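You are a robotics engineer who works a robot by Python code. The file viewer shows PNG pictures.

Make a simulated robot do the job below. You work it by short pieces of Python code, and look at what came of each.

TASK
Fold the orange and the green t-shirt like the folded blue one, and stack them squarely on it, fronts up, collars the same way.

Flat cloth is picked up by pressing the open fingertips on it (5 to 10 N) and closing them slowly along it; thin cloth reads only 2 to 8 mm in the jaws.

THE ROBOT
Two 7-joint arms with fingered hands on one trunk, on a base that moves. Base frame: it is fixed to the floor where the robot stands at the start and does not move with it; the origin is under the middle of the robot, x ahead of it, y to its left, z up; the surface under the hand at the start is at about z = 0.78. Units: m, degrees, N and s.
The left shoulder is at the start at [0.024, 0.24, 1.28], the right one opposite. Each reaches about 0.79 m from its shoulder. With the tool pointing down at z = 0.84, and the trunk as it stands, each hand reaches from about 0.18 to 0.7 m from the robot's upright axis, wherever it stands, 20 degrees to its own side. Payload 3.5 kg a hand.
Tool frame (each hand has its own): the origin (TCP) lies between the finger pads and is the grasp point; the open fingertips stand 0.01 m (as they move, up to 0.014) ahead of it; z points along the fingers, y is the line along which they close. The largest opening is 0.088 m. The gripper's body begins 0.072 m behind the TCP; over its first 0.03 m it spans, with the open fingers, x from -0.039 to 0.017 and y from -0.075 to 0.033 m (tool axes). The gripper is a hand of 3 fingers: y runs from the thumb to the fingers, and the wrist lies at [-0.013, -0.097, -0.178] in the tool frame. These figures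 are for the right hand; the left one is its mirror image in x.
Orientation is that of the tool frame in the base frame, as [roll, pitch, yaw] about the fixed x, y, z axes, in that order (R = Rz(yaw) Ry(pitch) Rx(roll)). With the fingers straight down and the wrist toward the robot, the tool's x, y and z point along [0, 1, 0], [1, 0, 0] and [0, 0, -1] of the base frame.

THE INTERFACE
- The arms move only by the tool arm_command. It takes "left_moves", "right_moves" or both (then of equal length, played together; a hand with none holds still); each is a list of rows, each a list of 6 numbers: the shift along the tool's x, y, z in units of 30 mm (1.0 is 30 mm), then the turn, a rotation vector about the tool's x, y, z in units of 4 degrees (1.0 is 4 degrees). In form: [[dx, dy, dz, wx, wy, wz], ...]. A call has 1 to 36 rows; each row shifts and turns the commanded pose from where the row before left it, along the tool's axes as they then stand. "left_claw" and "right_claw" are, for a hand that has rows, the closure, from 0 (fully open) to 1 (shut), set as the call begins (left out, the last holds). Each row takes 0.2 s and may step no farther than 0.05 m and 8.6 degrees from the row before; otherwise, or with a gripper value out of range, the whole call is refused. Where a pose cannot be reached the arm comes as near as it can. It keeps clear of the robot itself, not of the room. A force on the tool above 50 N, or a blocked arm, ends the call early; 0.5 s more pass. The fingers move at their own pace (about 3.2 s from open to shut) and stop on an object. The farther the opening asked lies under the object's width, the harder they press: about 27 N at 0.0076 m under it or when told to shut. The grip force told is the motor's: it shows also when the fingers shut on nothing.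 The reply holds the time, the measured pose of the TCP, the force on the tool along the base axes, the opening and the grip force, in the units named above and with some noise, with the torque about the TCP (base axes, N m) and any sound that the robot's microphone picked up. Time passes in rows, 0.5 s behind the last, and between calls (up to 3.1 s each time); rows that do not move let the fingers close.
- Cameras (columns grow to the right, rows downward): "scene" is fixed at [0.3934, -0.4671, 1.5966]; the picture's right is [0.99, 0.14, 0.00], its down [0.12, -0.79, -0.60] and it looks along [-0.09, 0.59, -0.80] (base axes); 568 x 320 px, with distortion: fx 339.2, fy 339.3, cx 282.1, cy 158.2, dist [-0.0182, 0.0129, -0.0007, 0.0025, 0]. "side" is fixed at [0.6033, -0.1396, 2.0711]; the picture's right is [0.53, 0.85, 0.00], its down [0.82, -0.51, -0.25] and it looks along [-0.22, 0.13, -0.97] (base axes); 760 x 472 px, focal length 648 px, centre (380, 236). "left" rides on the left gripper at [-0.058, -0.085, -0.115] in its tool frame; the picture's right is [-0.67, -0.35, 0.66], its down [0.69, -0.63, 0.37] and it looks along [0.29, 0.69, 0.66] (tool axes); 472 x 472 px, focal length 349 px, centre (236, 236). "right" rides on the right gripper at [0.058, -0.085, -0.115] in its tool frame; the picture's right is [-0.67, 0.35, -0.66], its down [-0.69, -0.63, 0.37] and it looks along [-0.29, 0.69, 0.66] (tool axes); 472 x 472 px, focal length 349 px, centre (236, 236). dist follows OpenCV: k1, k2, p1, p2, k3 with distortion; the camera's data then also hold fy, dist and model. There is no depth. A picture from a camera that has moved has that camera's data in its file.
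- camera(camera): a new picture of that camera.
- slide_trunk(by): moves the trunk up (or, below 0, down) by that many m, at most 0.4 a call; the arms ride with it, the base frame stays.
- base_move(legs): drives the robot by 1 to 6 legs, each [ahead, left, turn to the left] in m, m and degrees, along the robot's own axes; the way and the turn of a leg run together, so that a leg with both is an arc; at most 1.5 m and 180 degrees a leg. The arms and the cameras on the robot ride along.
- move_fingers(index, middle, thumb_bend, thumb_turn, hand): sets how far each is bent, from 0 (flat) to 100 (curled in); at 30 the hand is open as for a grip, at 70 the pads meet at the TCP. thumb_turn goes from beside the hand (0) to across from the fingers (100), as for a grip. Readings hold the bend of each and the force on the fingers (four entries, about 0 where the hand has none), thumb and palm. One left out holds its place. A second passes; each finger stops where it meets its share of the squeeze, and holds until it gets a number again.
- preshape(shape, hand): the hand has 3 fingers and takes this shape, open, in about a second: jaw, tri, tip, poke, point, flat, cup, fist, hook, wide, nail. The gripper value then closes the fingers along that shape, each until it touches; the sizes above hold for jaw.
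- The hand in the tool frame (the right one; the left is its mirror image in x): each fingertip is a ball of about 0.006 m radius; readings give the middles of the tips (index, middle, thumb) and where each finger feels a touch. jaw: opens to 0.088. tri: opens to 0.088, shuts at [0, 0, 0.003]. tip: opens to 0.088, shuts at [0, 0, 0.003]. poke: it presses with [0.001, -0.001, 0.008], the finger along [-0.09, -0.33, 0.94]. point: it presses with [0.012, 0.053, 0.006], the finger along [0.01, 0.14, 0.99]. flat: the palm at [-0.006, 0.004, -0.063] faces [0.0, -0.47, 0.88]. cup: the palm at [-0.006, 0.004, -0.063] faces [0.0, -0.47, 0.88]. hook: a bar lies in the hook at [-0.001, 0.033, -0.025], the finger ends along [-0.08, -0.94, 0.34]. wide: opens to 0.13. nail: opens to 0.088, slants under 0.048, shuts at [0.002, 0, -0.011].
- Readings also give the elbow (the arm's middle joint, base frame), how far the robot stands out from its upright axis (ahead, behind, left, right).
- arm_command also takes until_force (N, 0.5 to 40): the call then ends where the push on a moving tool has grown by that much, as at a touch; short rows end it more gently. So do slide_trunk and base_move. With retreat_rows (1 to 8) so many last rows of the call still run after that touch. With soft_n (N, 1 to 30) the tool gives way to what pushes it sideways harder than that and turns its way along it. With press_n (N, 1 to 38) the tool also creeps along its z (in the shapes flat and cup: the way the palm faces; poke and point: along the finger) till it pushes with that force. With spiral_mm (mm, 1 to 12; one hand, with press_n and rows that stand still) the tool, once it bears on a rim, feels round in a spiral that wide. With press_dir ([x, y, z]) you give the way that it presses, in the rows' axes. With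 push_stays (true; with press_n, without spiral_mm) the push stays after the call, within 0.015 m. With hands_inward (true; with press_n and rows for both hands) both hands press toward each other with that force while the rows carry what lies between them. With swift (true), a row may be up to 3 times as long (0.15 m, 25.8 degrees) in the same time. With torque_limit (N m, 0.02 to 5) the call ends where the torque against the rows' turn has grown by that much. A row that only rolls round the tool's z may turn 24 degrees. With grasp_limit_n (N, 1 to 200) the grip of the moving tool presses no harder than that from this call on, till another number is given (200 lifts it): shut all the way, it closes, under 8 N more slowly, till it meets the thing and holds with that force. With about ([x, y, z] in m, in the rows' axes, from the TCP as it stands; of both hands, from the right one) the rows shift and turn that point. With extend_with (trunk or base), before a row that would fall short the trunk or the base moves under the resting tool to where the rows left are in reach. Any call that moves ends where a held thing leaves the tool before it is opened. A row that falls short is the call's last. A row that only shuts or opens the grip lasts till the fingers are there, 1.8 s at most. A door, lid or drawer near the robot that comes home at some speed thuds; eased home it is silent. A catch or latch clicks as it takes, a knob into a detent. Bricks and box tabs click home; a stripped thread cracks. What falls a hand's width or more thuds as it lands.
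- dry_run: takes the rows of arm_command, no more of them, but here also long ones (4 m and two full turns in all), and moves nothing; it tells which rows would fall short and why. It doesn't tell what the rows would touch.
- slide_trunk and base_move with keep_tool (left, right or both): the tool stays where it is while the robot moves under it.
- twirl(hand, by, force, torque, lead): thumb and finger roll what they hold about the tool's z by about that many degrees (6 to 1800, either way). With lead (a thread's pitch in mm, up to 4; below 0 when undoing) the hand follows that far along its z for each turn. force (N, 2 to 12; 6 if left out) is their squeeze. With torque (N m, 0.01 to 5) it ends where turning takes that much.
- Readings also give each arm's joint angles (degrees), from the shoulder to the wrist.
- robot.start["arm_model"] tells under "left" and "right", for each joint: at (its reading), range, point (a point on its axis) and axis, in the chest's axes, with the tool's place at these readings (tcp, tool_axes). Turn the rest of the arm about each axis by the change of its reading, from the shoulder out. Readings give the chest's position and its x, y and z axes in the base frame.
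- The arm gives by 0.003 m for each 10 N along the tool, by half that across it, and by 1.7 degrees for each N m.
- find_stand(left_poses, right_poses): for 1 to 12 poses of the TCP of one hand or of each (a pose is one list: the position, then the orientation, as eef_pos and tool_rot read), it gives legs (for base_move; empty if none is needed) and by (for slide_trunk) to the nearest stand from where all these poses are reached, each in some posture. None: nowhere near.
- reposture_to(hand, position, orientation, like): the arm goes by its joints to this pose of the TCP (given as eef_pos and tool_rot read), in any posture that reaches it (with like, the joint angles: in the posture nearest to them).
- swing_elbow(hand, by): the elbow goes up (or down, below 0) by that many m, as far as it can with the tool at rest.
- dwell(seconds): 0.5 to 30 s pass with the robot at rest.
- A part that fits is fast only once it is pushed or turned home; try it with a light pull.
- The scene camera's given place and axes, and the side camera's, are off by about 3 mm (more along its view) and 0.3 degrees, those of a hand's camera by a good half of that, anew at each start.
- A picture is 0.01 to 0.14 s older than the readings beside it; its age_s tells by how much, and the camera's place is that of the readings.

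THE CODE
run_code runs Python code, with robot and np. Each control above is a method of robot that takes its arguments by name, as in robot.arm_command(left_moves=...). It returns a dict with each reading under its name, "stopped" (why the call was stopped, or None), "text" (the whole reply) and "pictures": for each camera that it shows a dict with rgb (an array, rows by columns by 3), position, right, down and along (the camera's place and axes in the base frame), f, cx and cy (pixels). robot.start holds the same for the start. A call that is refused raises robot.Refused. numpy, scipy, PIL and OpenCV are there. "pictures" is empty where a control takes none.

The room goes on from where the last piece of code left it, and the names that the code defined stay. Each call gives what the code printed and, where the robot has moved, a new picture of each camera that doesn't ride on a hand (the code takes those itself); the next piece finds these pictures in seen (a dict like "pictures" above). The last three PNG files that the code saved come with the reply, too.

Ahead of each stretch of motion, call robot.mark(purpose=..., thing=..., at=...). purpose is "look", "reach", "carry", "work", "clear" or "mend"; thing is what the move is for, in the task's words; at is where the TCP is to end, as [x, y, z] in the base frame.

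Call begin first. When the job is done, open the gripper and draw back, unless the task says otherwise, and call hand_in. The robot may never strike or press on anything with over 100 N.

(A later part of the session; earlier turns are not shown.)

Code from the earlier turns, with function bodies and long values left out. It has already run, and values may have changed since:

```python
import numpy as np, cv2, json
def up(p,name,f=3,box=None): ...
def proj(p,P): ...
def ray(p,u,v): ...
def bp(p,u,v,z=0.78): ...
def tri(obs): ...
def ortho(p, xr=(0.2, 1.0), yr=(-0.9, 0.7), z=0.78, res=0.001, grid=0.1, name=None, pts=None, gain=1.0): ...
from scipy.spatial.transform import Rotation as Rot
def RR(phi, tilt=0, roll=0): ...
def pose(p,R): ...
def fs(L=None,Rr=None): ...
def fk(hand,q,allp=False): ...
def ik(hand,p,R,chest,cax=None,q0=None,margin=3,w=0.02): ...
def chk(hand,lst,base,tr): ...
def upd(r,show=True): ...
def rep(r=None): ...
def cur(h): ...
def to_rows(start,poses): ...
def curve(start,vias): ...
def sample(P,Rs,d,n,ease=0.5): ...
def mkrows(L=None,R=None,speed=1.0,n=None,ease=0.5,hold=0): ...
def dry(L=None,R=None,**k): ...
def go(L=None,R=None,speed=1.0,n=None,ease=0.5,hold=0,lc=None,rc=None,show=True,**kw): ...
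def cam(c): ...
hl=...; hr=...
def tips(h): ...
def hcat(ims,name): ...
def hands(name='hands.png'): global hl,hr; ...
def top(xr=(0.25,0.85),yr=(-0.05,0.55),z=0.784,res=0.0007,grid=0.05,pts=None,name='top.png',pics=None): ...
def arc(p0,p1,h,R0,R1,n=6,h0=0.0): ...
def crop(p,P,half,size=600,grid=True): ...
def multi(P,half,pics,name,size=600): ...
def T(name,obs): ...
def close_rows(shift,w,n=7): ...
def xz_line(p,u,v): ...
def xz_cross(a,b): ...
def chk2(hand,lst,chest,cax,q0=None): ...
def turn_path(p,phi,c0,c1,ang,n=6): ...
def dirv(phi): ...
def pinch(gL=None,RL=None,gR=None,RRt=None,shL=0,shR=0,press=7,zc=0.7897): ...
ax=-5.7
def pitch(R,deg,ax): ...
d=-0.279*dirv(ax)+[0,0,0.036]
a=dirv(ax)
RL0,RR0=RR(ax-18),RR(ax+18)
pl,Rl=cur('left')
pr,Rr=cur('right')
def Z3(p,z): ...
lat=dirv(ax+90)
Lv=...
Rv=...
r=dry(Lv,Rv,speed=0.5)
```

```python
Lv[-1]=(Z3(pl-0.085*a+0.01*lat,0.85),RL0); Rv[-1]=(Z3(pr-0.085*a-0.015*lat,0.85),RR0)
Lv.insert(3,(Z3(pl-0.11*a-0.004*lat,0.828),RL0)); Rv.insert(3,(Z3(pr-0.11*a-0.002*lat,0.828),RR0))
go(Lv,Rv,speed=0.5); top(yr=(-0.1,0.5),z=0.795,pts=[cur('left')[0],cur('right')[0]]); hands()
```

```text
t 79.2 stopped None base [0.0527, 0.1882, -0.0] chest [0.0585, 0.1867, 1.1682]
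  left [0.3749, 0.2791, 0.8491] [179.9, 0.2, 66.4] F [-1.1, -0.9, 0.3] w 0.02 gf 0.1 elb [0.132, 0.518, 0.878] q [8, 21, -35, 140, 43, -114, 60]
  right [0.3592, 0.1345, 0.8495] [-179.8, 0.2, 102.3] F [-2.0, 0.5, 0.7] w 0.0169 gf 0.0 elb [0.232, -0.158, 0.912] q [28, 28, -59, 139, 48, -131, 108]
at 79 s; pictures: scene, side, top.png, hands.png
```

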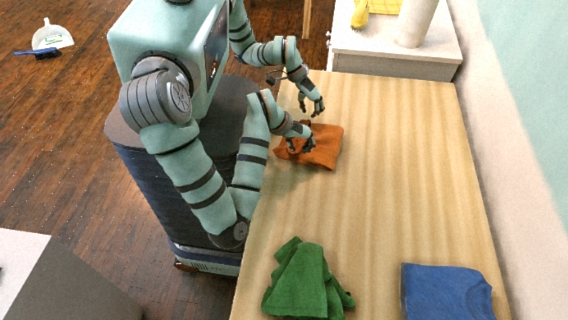

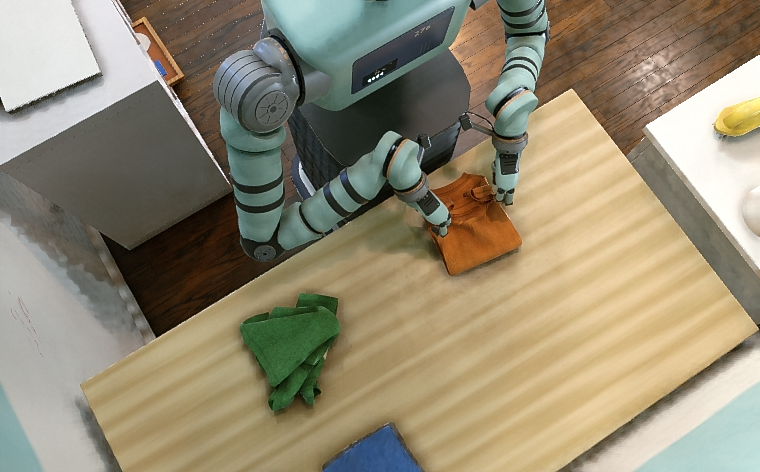

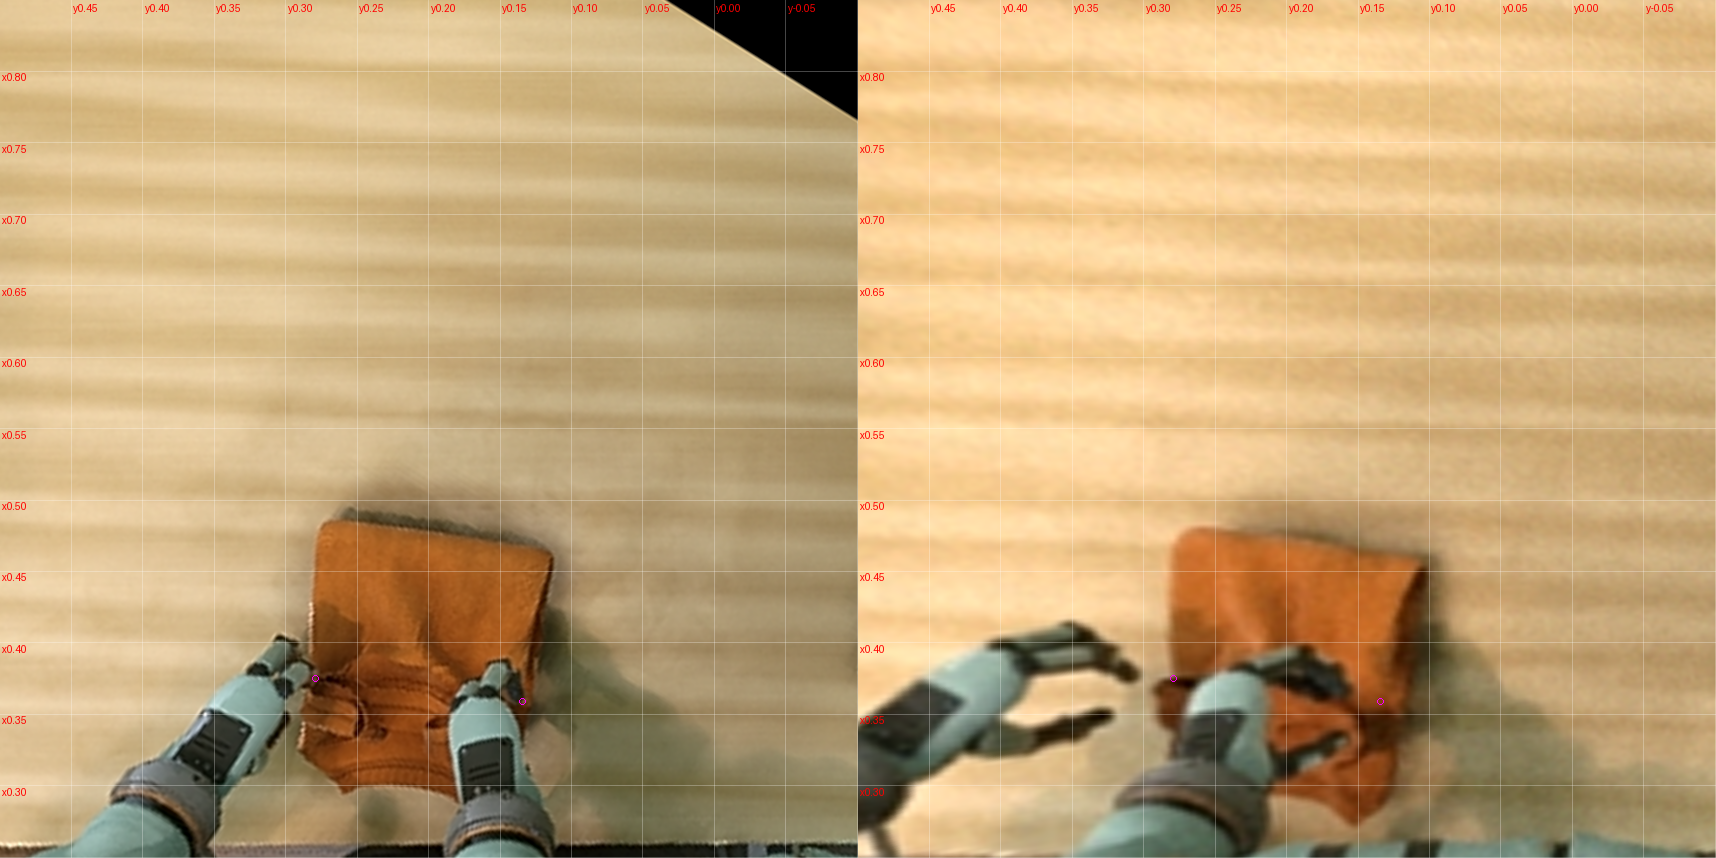

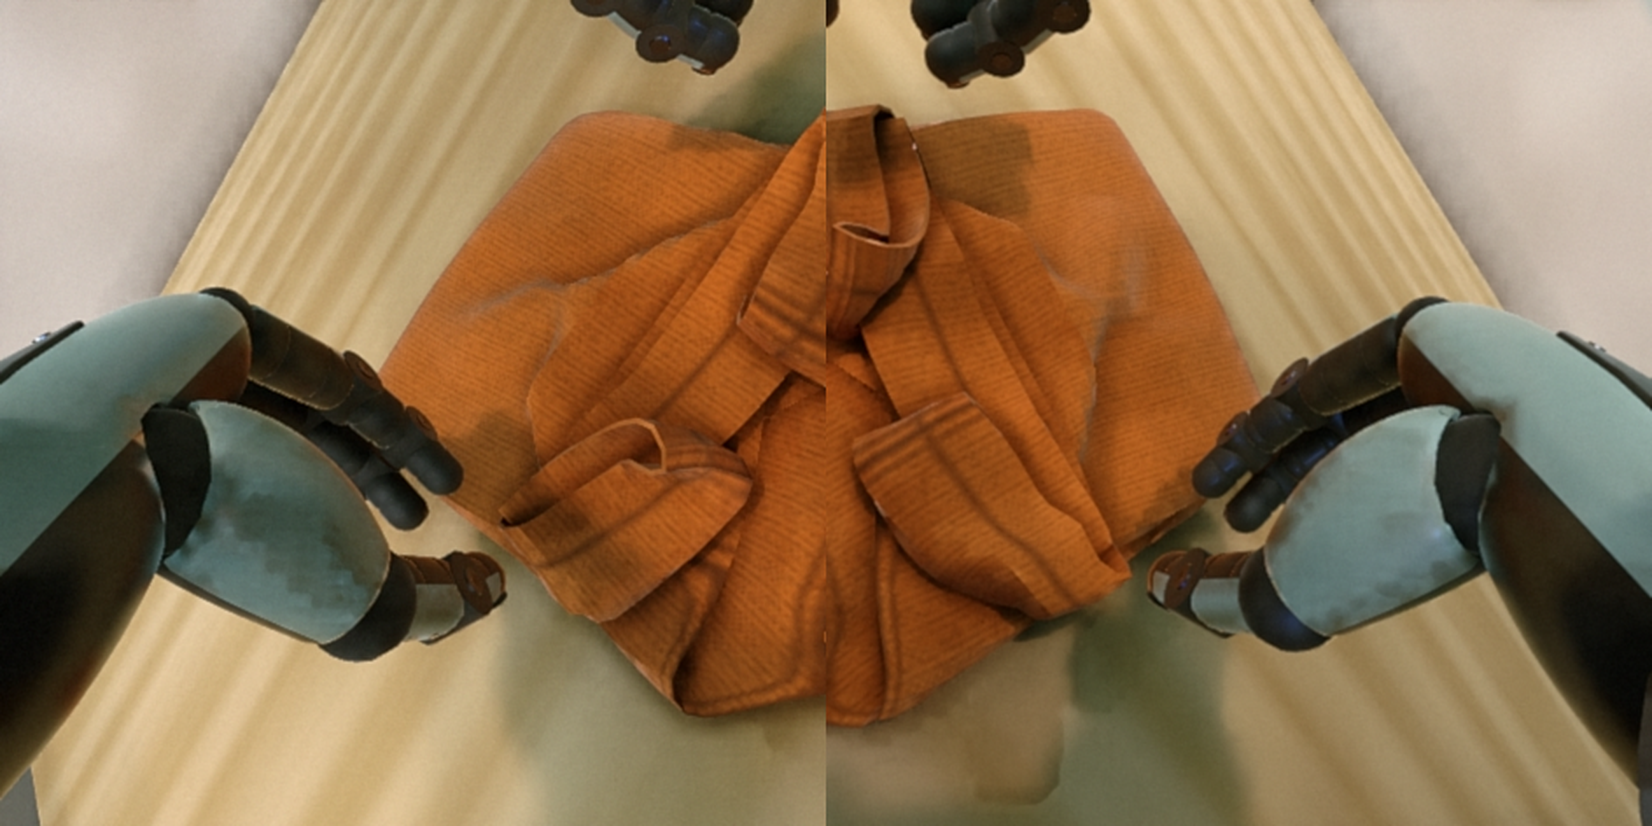

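```python
S,C=cam('side'),cam('scene')
multi((0.36,0.21,0.81),0.11,[S,C],'a.png',850)
hcat([crop(hl,(0.36,0.22,0.81),0.075,850),crop(hr,(0.36,0.2,0.81),0.075,850)],'b.png')
```

```text
at 79 s; pictures: a.png, b.png
```

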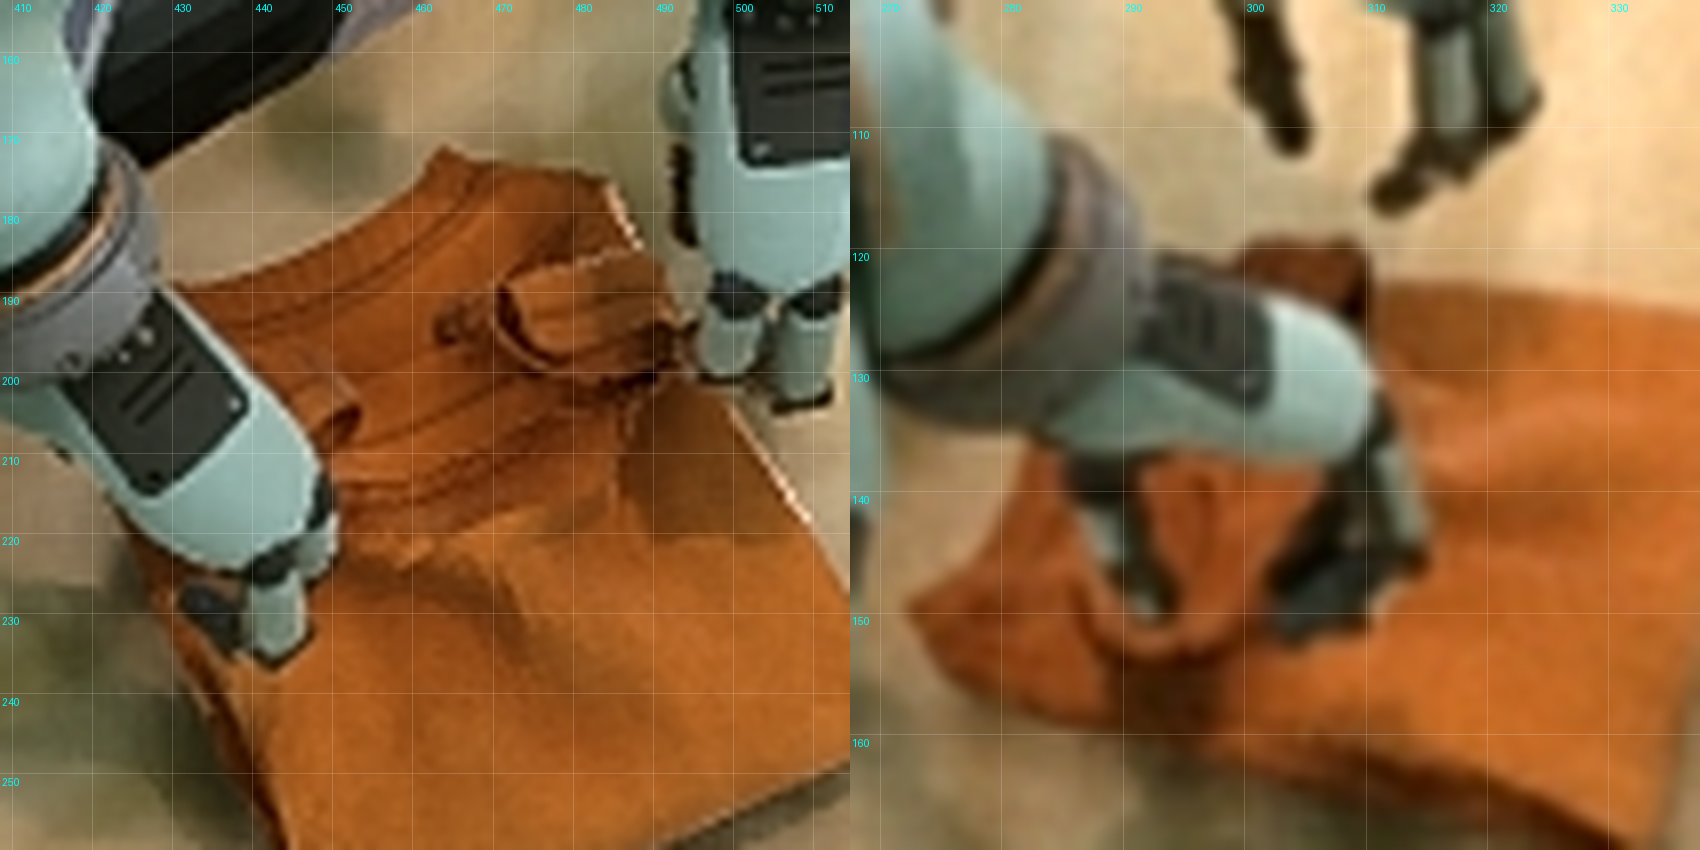

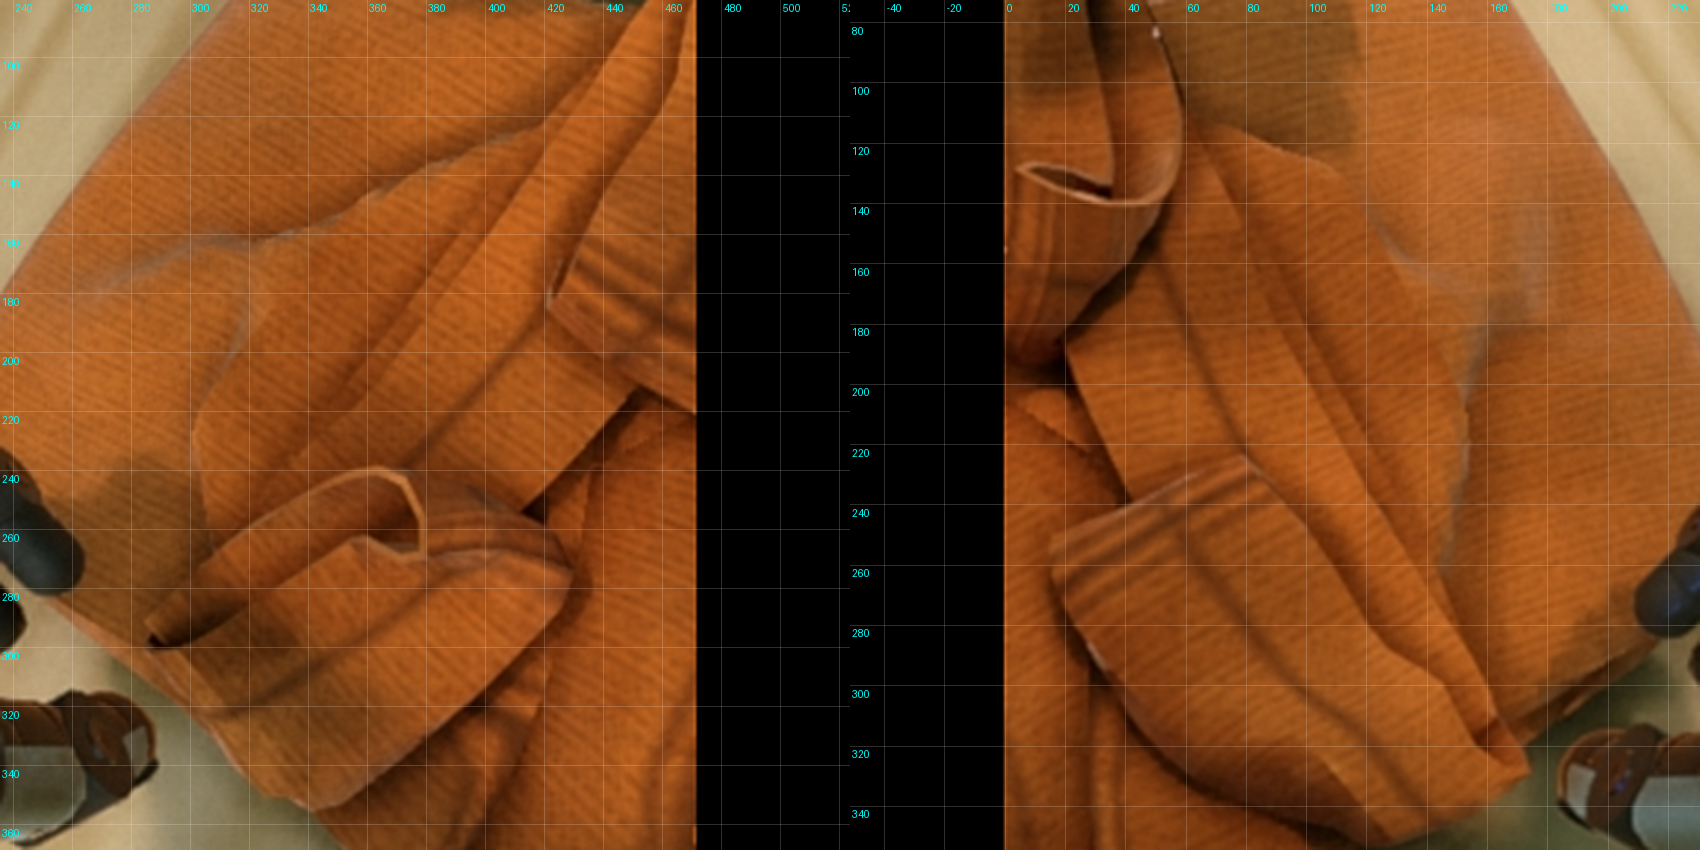

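```python
T('L flap corner',[(hl,379,270),(hr,5,128),(S,471.5,189.5)])
T('L flap inner end',[(hl,354,263),(hr,35,133)])
T('R flap corner',[(hl,421,184),(hr,80,224)])
T('curl fold mid R',[(hl,452,212),(hr,42,238)])
T('curl fold mid L',[(hl,413,254),(hr,21,186)])
T('dimple',[(hl,316,162),(hr,157,178)])
T('L side end',[(hl,286,296),(S,495,197)])
k=1.75
T('fold corner R',[(hl,590/k,113/k),(S,451,274)])
T('fold corner L',[(hr,(1100-826)/k,110/k),(S,521,243)])
```

```text
L flap corner [0.3421 0.2424 0.8274] [[-1.0, -0.4], [-0.2, 1.3], [0.1, -0.2]]
L flap inner end [0.3588 0.2426 0.8171] [[0.2, 0.2], [0.2, -0.1]]
R flap corner [0.3495 0.1975 0.8149] [[-0.1, -0.0], [-0.1, 0.0]]
curl fold mid R [0.3374 0.2022 0.8021] [[-0.6, -0.3], [-0.6, 0.3]]
curl fold mid L [0.3431 0.2266 0.8048] [[-1.5, -0.8], [-1.6, 0.7]]
dimple [0.405 0.199 0.819] [[4.0, 2.1], [3.7, -2.5]]
L side end [0.3797 0.273  0.8238] [[-2.2, 1.8], [-0.7, 0.2]]
fold corner R [0.4595 0.1145 0.7959] [[-4.0, 2.8], [-1.6, -0.3]]
fold corner L [0.4838 0.2726 0.8034] [[1.6, 3.1], [0.8, -0.8]]
at 79 s; pictures: none, as the robot has not moved
```

```python
ax=-8.0; a=dirv(ax); lat=dirv(ax+90)
fc=np.array([0.472,0.193,0])
pL=Z3(fc-0.081*a,0.8135); pR=Z3(fc-0.026*a,0.80)
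RLs,RRs=RR(ax-90),RR(ax+90,0,14)
Lv=[((0.385,0.27,0.86),RR(-60)),(Z3(pL,0.85),RR(ax-85)),(pL,RLs)]
Rv=[((0.42,0.14,0.86),RR(45,0,5)),(Z3(pR+0.005*a,0.845),RR(ax+85,0,14)),(pR,RRs)]
L2=[(Z3(pL,0.811),RLs),(Z3(pL,0.806),RLs)]; R2=[(pR+0.055*a,RRs),(pR+0.115*a,RRs)]
print(pL,pR)
r=dry(Lv+L2,Rv+R2)
if 'short' not in r['text']:
    robot.mark(purpose='mend',thing='orange t-shirt',at=pR.tolist())
    go(Lv,Rv,lc=0.25,rc=0.4,ease=0.7); hands(); top(yr=(-0.1,0.5),z=0.795)
```

```text
[0.39178829 0.20427302 0.8135    ] [0.44625303 0.1966185  0.8       ]
DRY every row is in reach
left fingertips at the last pose, as now bent (base frame): [[0.384, 0.191, 0.803], [0.398, 0.189, 0.803], [0.394, 0.221, 0.804]]
right fingertips at the last pose, as now bent (base frame): [[0.556, 0.196, 0.8], [0.57, 0.194, 0.797], [0.557, 0.165, 0.799]]
t 82.2 stopped None base [0.0528, 0.1882, -0.0] chest [0.0591, 0.1867, 1.1681]
  left [0.3917, 0.2043, 0.8136] [-179.7, -0.1, -8.1] F [-1.6, 3.2, 0.4] w 0.0655 gf 0.0 elb [0.251, 0.521, 0.918] q [31, 25, -40, 112, 89, -97, -9]
  right [0.4462, 0.1966, 0.8016] [179.8, -14.1, 172.2] F [-1.9, 3.1, 4.3] w 0.0546 gf 0.1 elb [0.335, -0.152, 0.993] q [52, 32, -59, 93, 99, -69, -3]
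at 82 s; pictures: scene, side, hands.png, top.png
```

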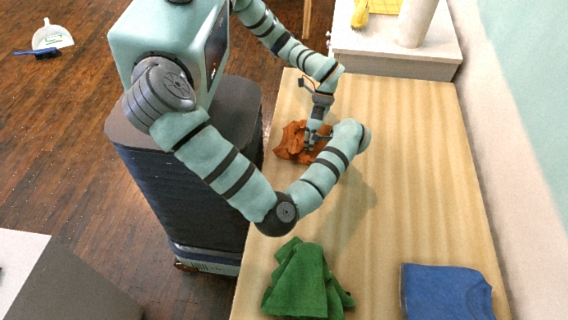

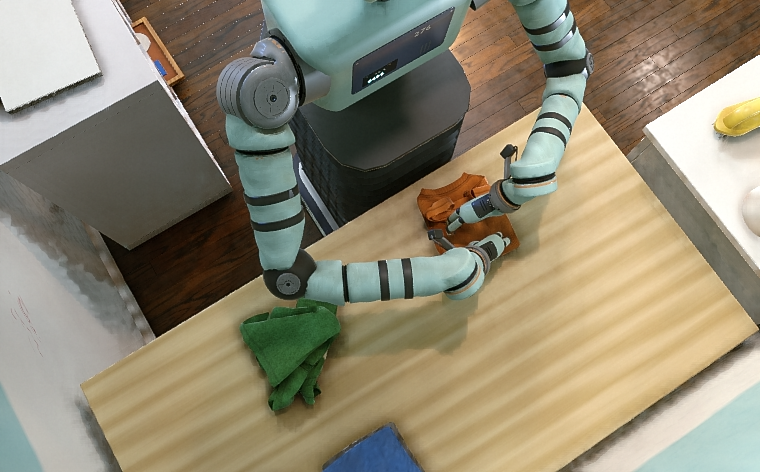

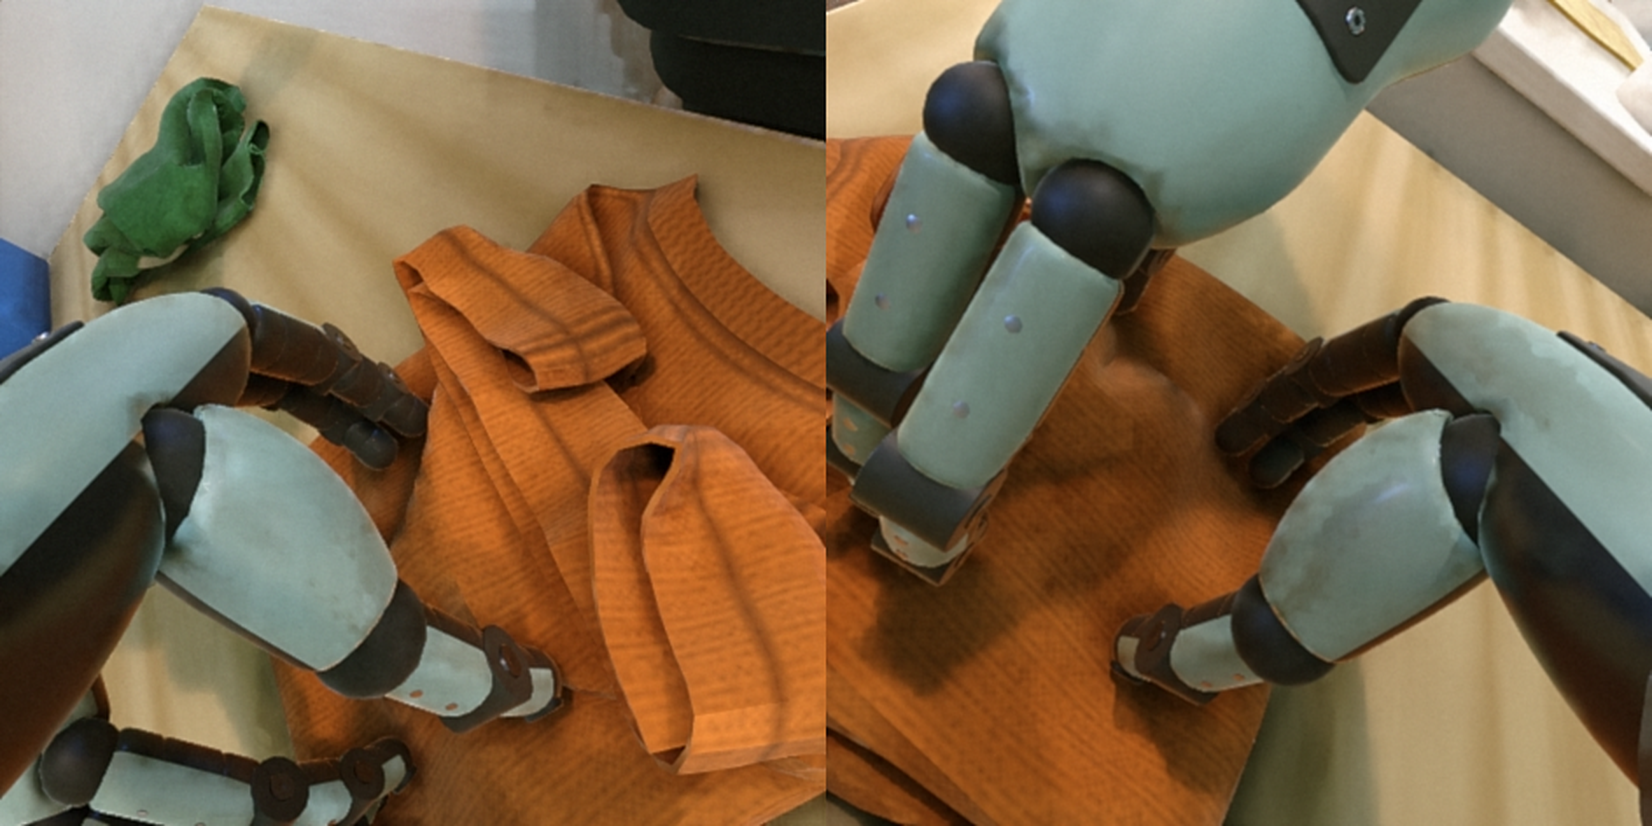

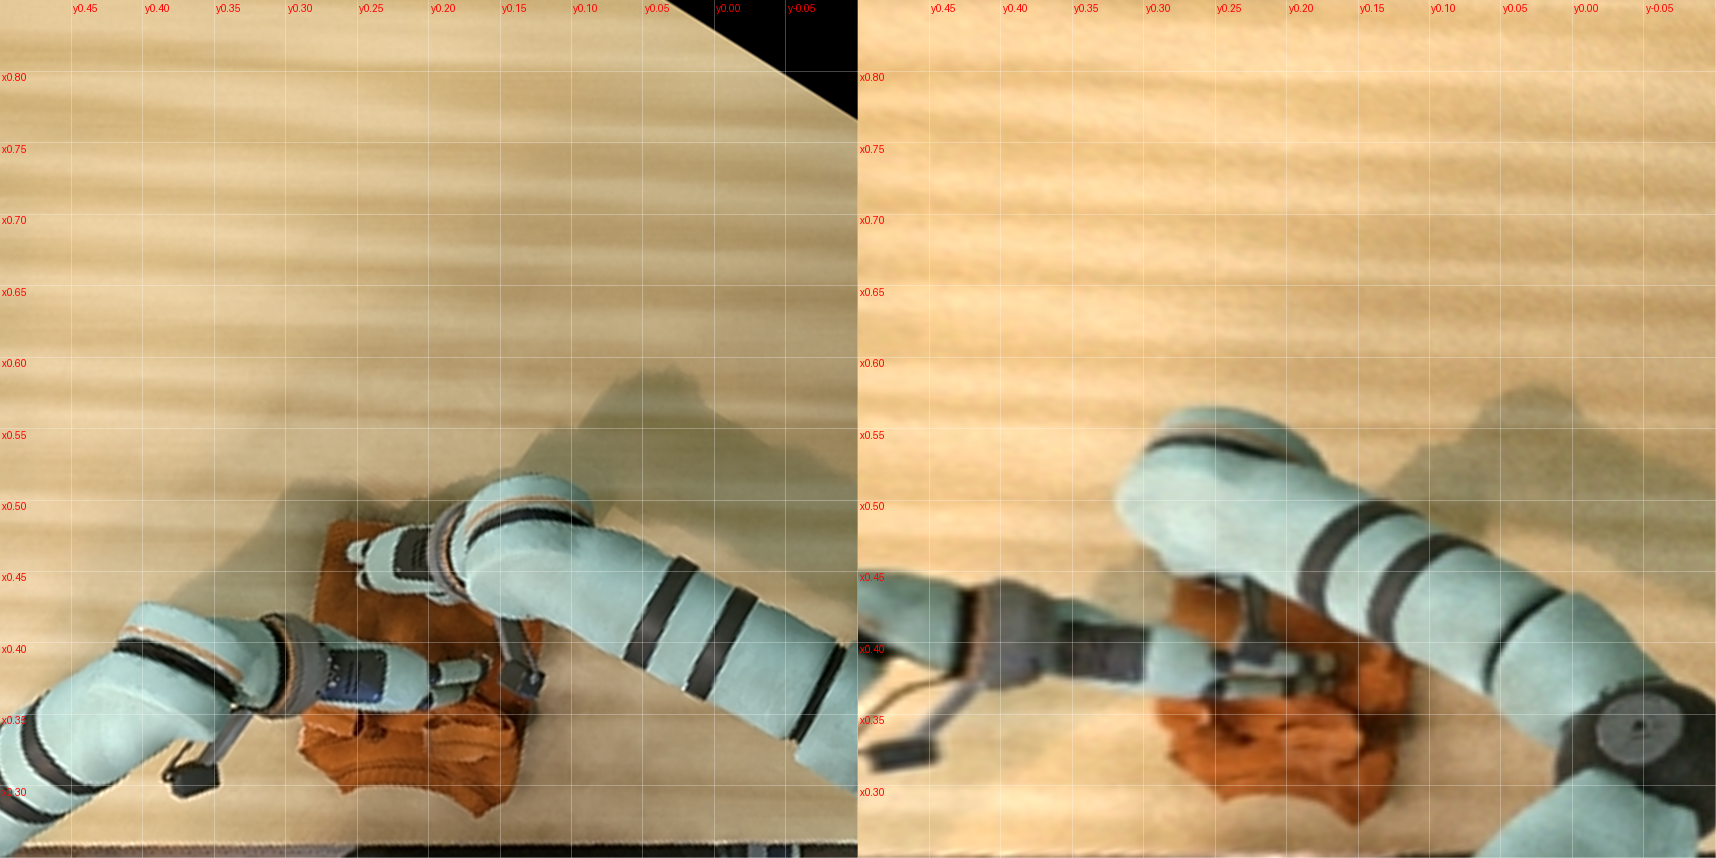

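```python
pl,Rl=cur('left'); pr,Rr=cur('right')
robot.mark(purpose='mend',thing='orange t-shirt',at=(pr+0.105*a).tolist())
L2=[(Z3(pl,0.8135),RLs),(Z3(pl,0.813),RLs),(Z3(pl,0.810),RLs)]; R2=[(pr+0.03*a,Rr),(pr+0.06*a,Rr),(pr+0.085*a,Rr)]
go(L2,R2,n=8); hands(); top(yr=(-0.1,0.5),z=0.795)
```

```text
t 84.3 stopped None base [0.0528, 0.1882, -0.0] chest [0.0594, 0.1869, 1.1681]
  left [0.3918, 0.2044, 0.8103] [179.8, -0.2, -8.0] F [-1.5, 4.1, -0.3] w 0.0655 gf 0.0 elb [0.248, 0.521, 0.916] q [30, 25, -40, 112, 89, -97, -10]
  right [0.5296, 0.1851, 0.8014] [179.8, -14.1, 172.1] F [-4.0, 3.2, 3.6] w 0.0562 gf 10.3 elb [0.361, -0.115, 1.01] q [58, 26, -55, 70, 111, -75, -18]
at 84 s; pictures: scene, side, hands.png, top.png
```

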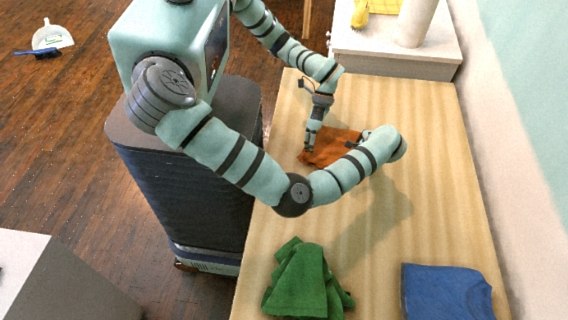

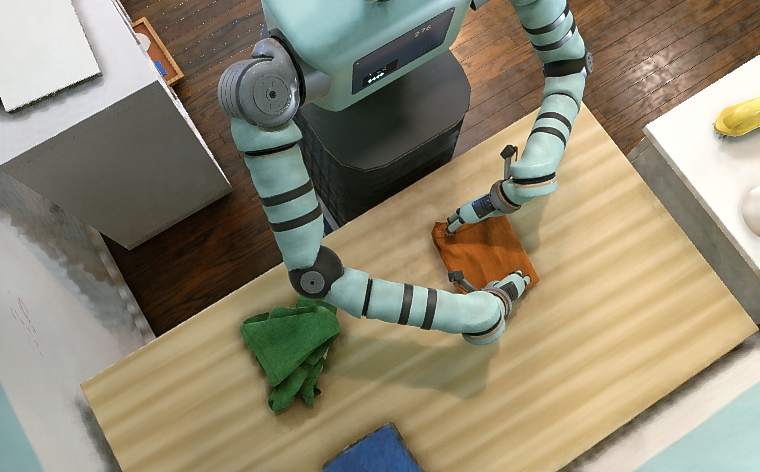

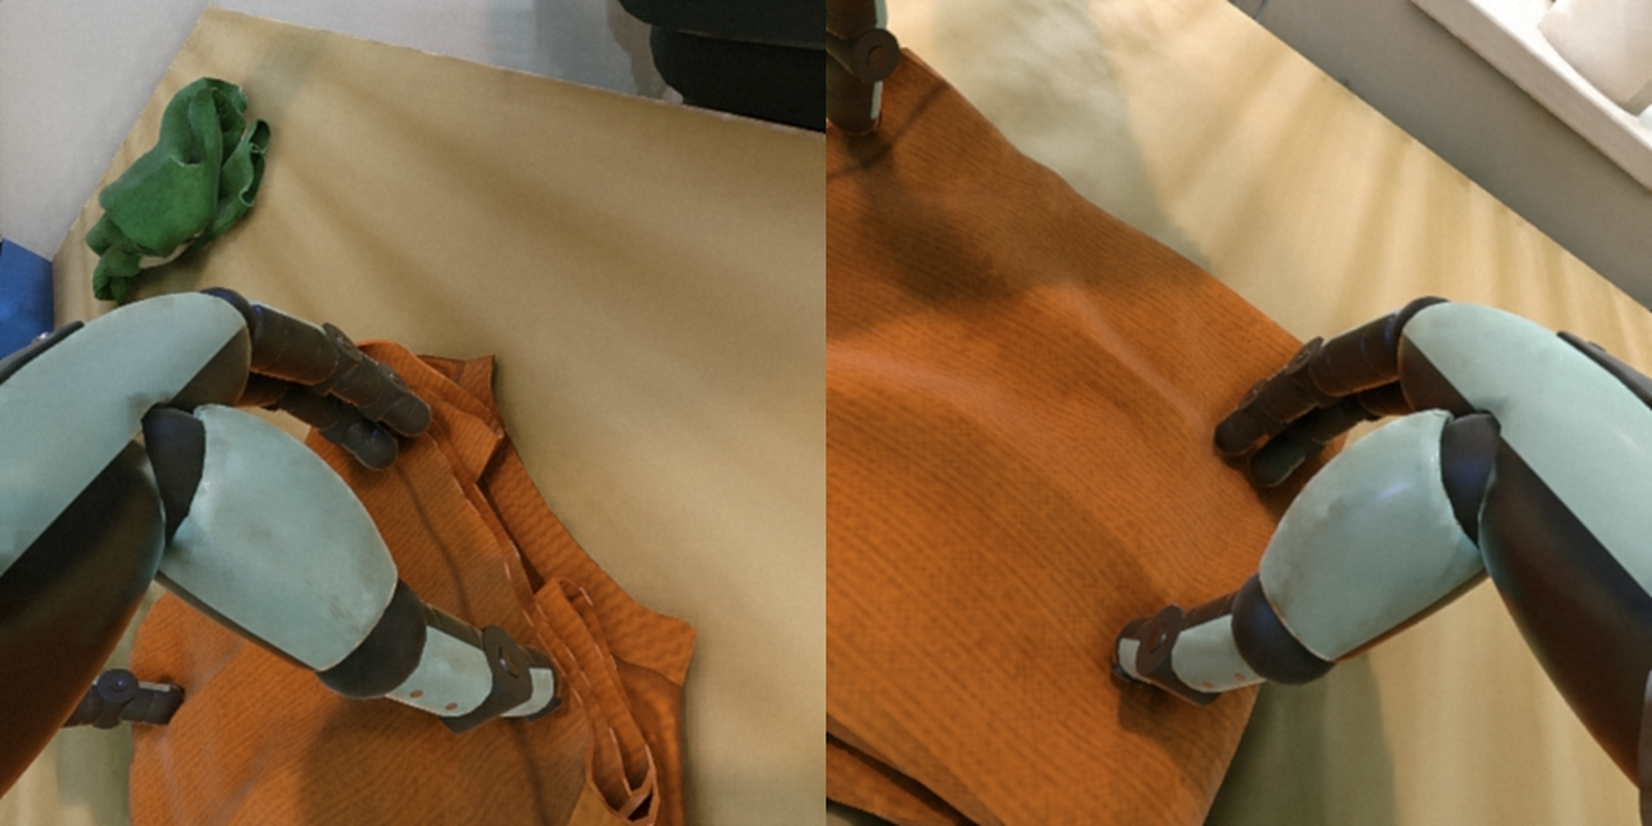

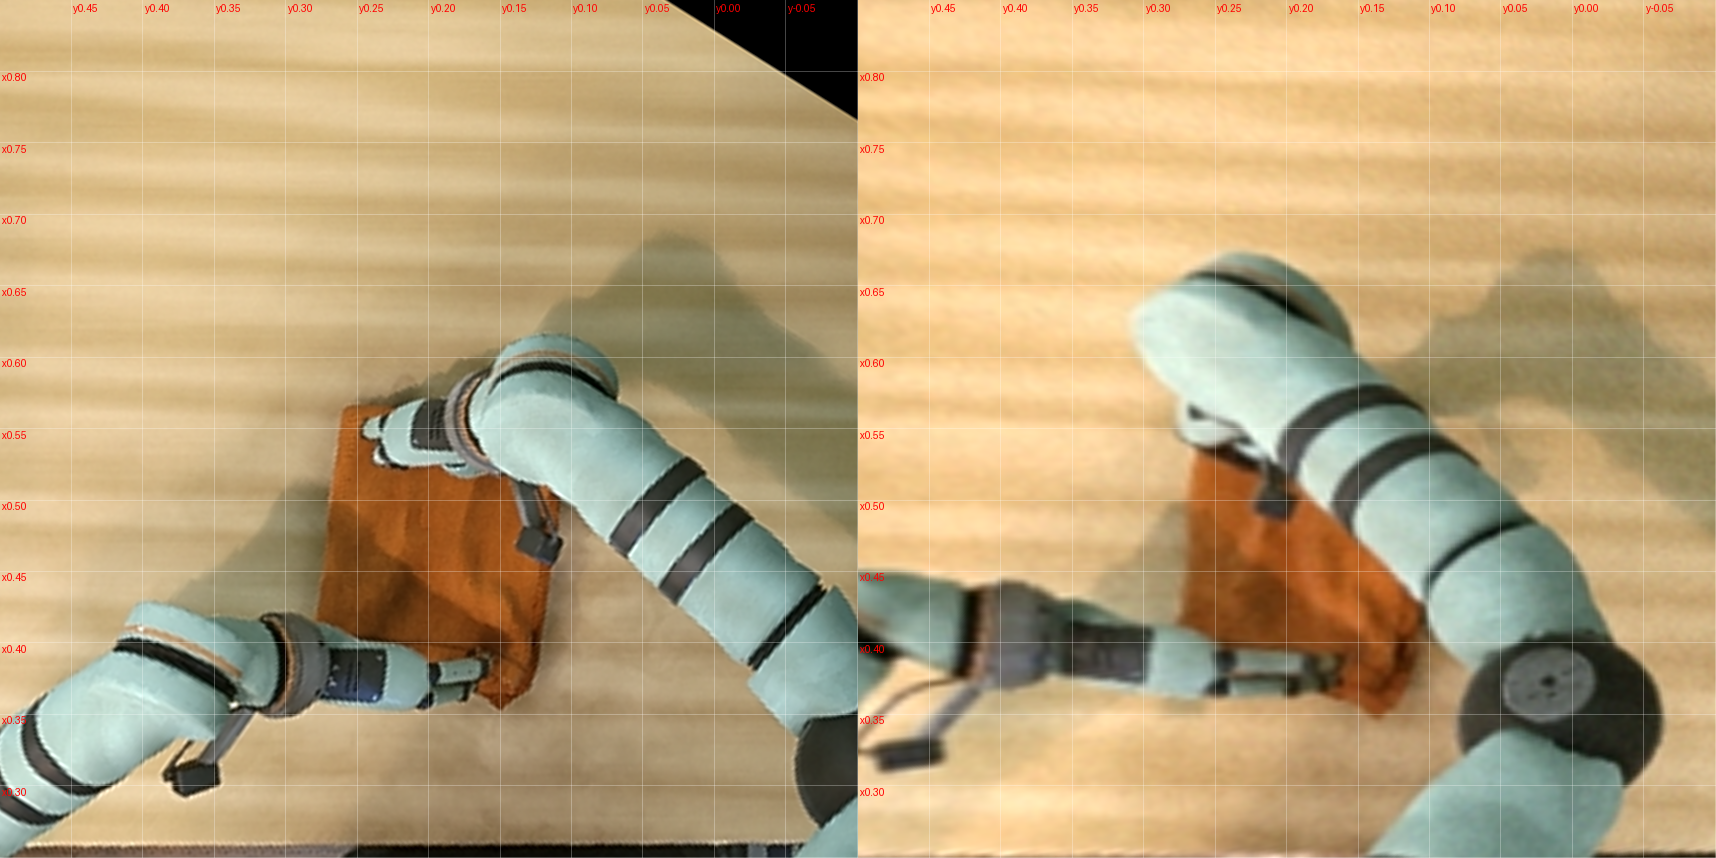

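```python
pl,Rl=cur('left'); pr,Rr=cur('right')
go([(Z3(pl,0.806),Rl),(Z3(pl-0.004*a,0.804),Rl),(Z3(pl-0.004*a,0.845),Rl)],[(pr+0.012*a,Rr),(pr+0.024*a,Rr),(Z3(pr+0.024*a,0.845),Rr)],n=7,ease=0.3,show=False)
fc=np.array([0.578,0.178,0])
gL=Z3(fc-0.010*a+0.054*lat,0.84); gR=Z3(fc-0.010*a-0.054*lat,0.84)
RLp,RRp=pitch(RR(ax-20),-16,ax),pitch(RR(ax+20),-16,ax)
Lv=[((0.47,0.245,0.865),RR(-60)),(gL,RLp)]; Rv=[((0.56,0.13,0.86),RR(45,0,8)),(gR,RRp)]
r=dry(Lv+[(gL-[0,0,0.04],RLp)],Rv+[(gR-[0,0,0.04],RRp)])
if 'short' not in r['text']:
    robot.mark(purpose='reach',thing='orange t-shirt',at=gL.tolist())
    go(Lv,Rv,lc=0.66,rc=0.66); hands(); pts=np.vstack([tips('left'),tips('right')]); top(yr=(-0.1,0.5),z=0.795,pts=pts)
```

```text
DRY every row is in reach
left fingertips at the last pose, as now bent (base frame): [[0.605, 0.21, 0.787], [0.612, 0.223, 0.786], [0.541, 0.251, 0.807]]
right fingertips at the last pose, as now bent (base frame): [[0.589, 0.138, 0.79], [0.591, 0.124, 0.788], [0.53, 0.119, 0.807]]
t 89.0 stopped None base [0.0528, 0.1882, -0.0] chest [0.0605, 0.1862, 1.1677]
  left [0.5753, 0.2324, 0.8402] [-164.8, 5.1, 62.9] F [-3.3, 1.0, 0.7] w 0.0307 gf 0.1 elb [0.336, 0.468, 0.971] q [50, 18, -33, 85, 70, -103, 52]
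  right [0.5606, 0.1254, 0.8404] [-164.8, -5.4, 101.2] F [0.5, 0.3, 0.5] w 0.0302 gf 0.1 elb [0.368, -0.159, 1.049] q [63, 37, -61, 93, 76, -87, 81]
at 89 s; pictures: scene, side, hands.png, top.png
```

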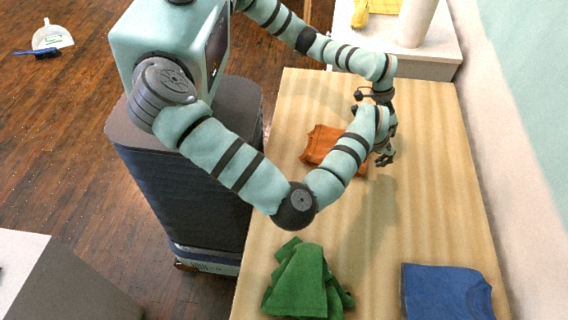

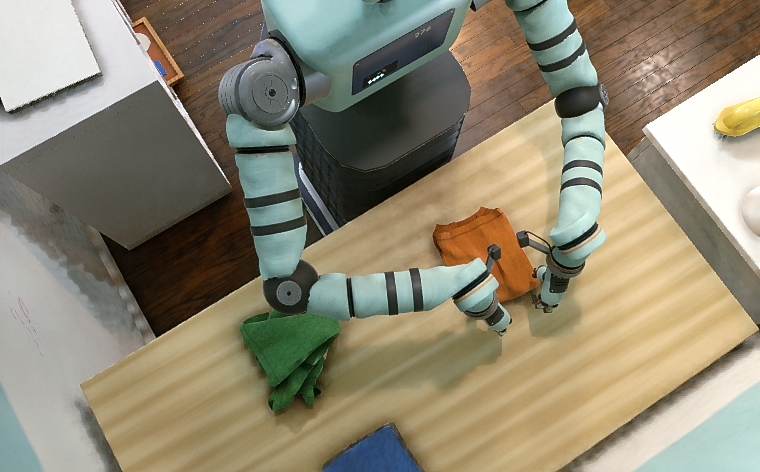

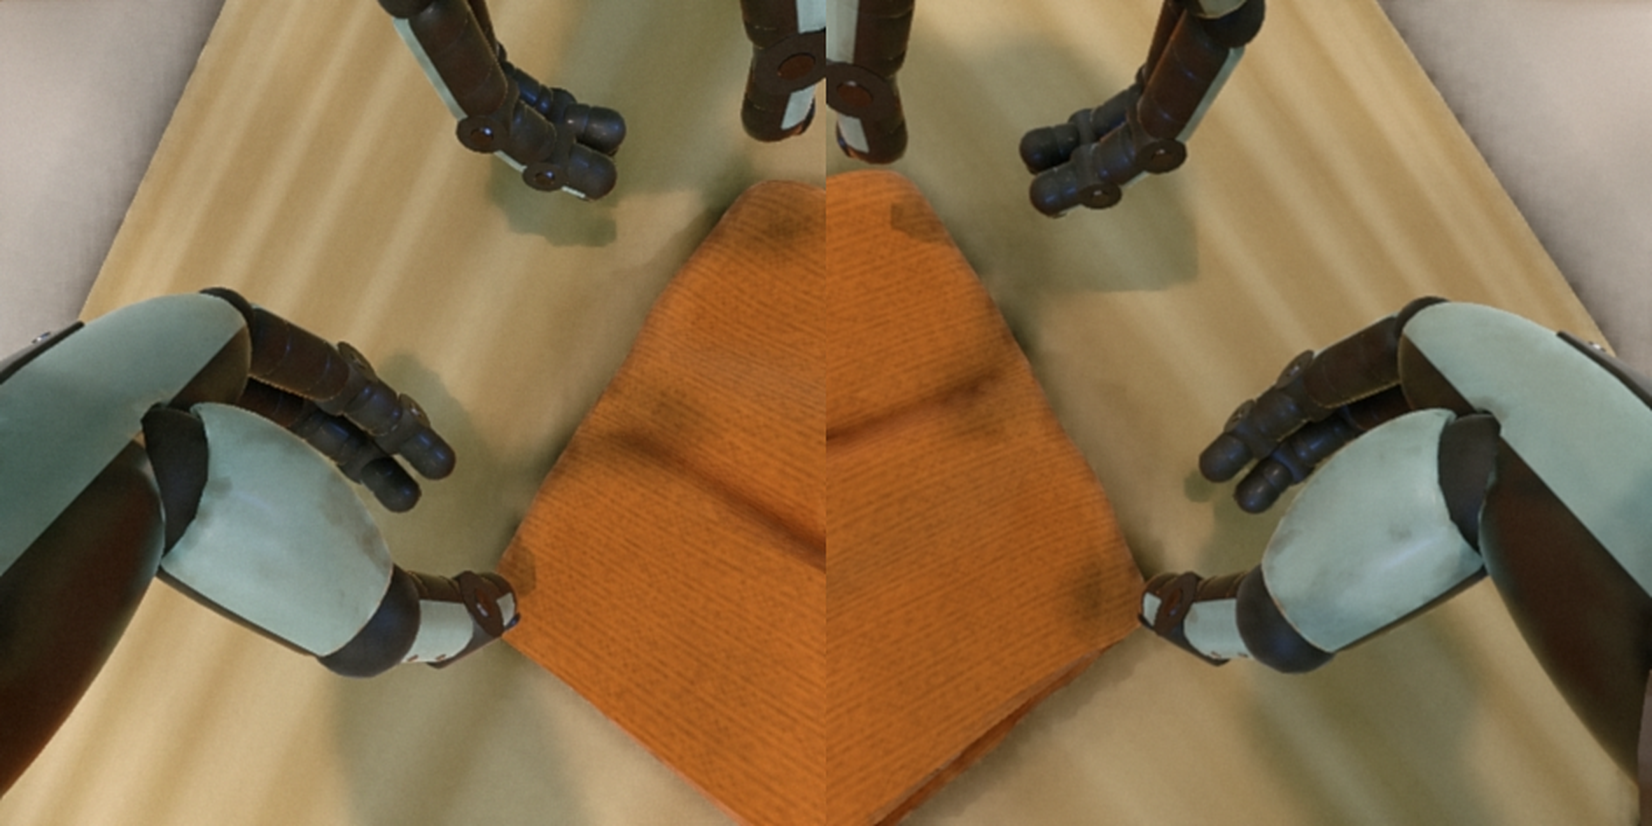

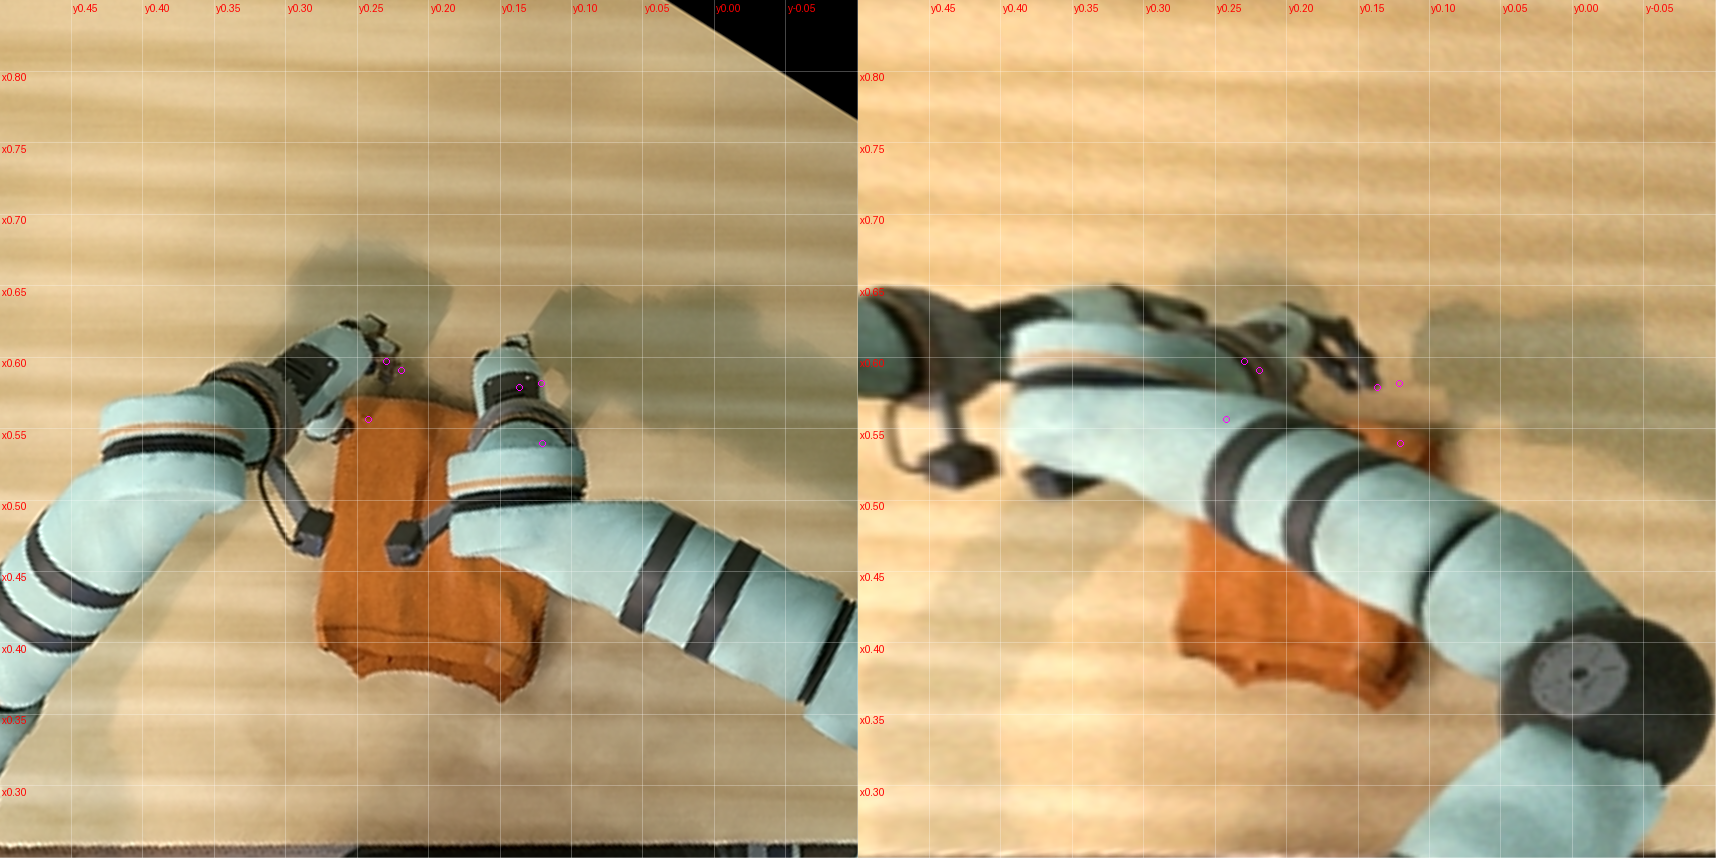

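```python
hcat([ortho(hl,(0.46,0.64),(0.07,0.29),z=0.795,res=0.0003,grid=0.02,pts=pts),ortho(hr,(0.46,0.64),(0.07,0.29),z=0.795,res=0.0003,grid=0.02,pts=pts)],'a.png')
print(pts.round(4))
```

```text
[[0.5904 0.2191 0.8319]
 [0.5967 0.2298 0.8312]
 [0.5562 0.242  0.8436]
 [0.5786 0.1362 0.8317]
 [0.5819 0.1211 0.8313]
 [0.5392 0.1202 0.8441]]
at 89 s; pictures: a.png
```

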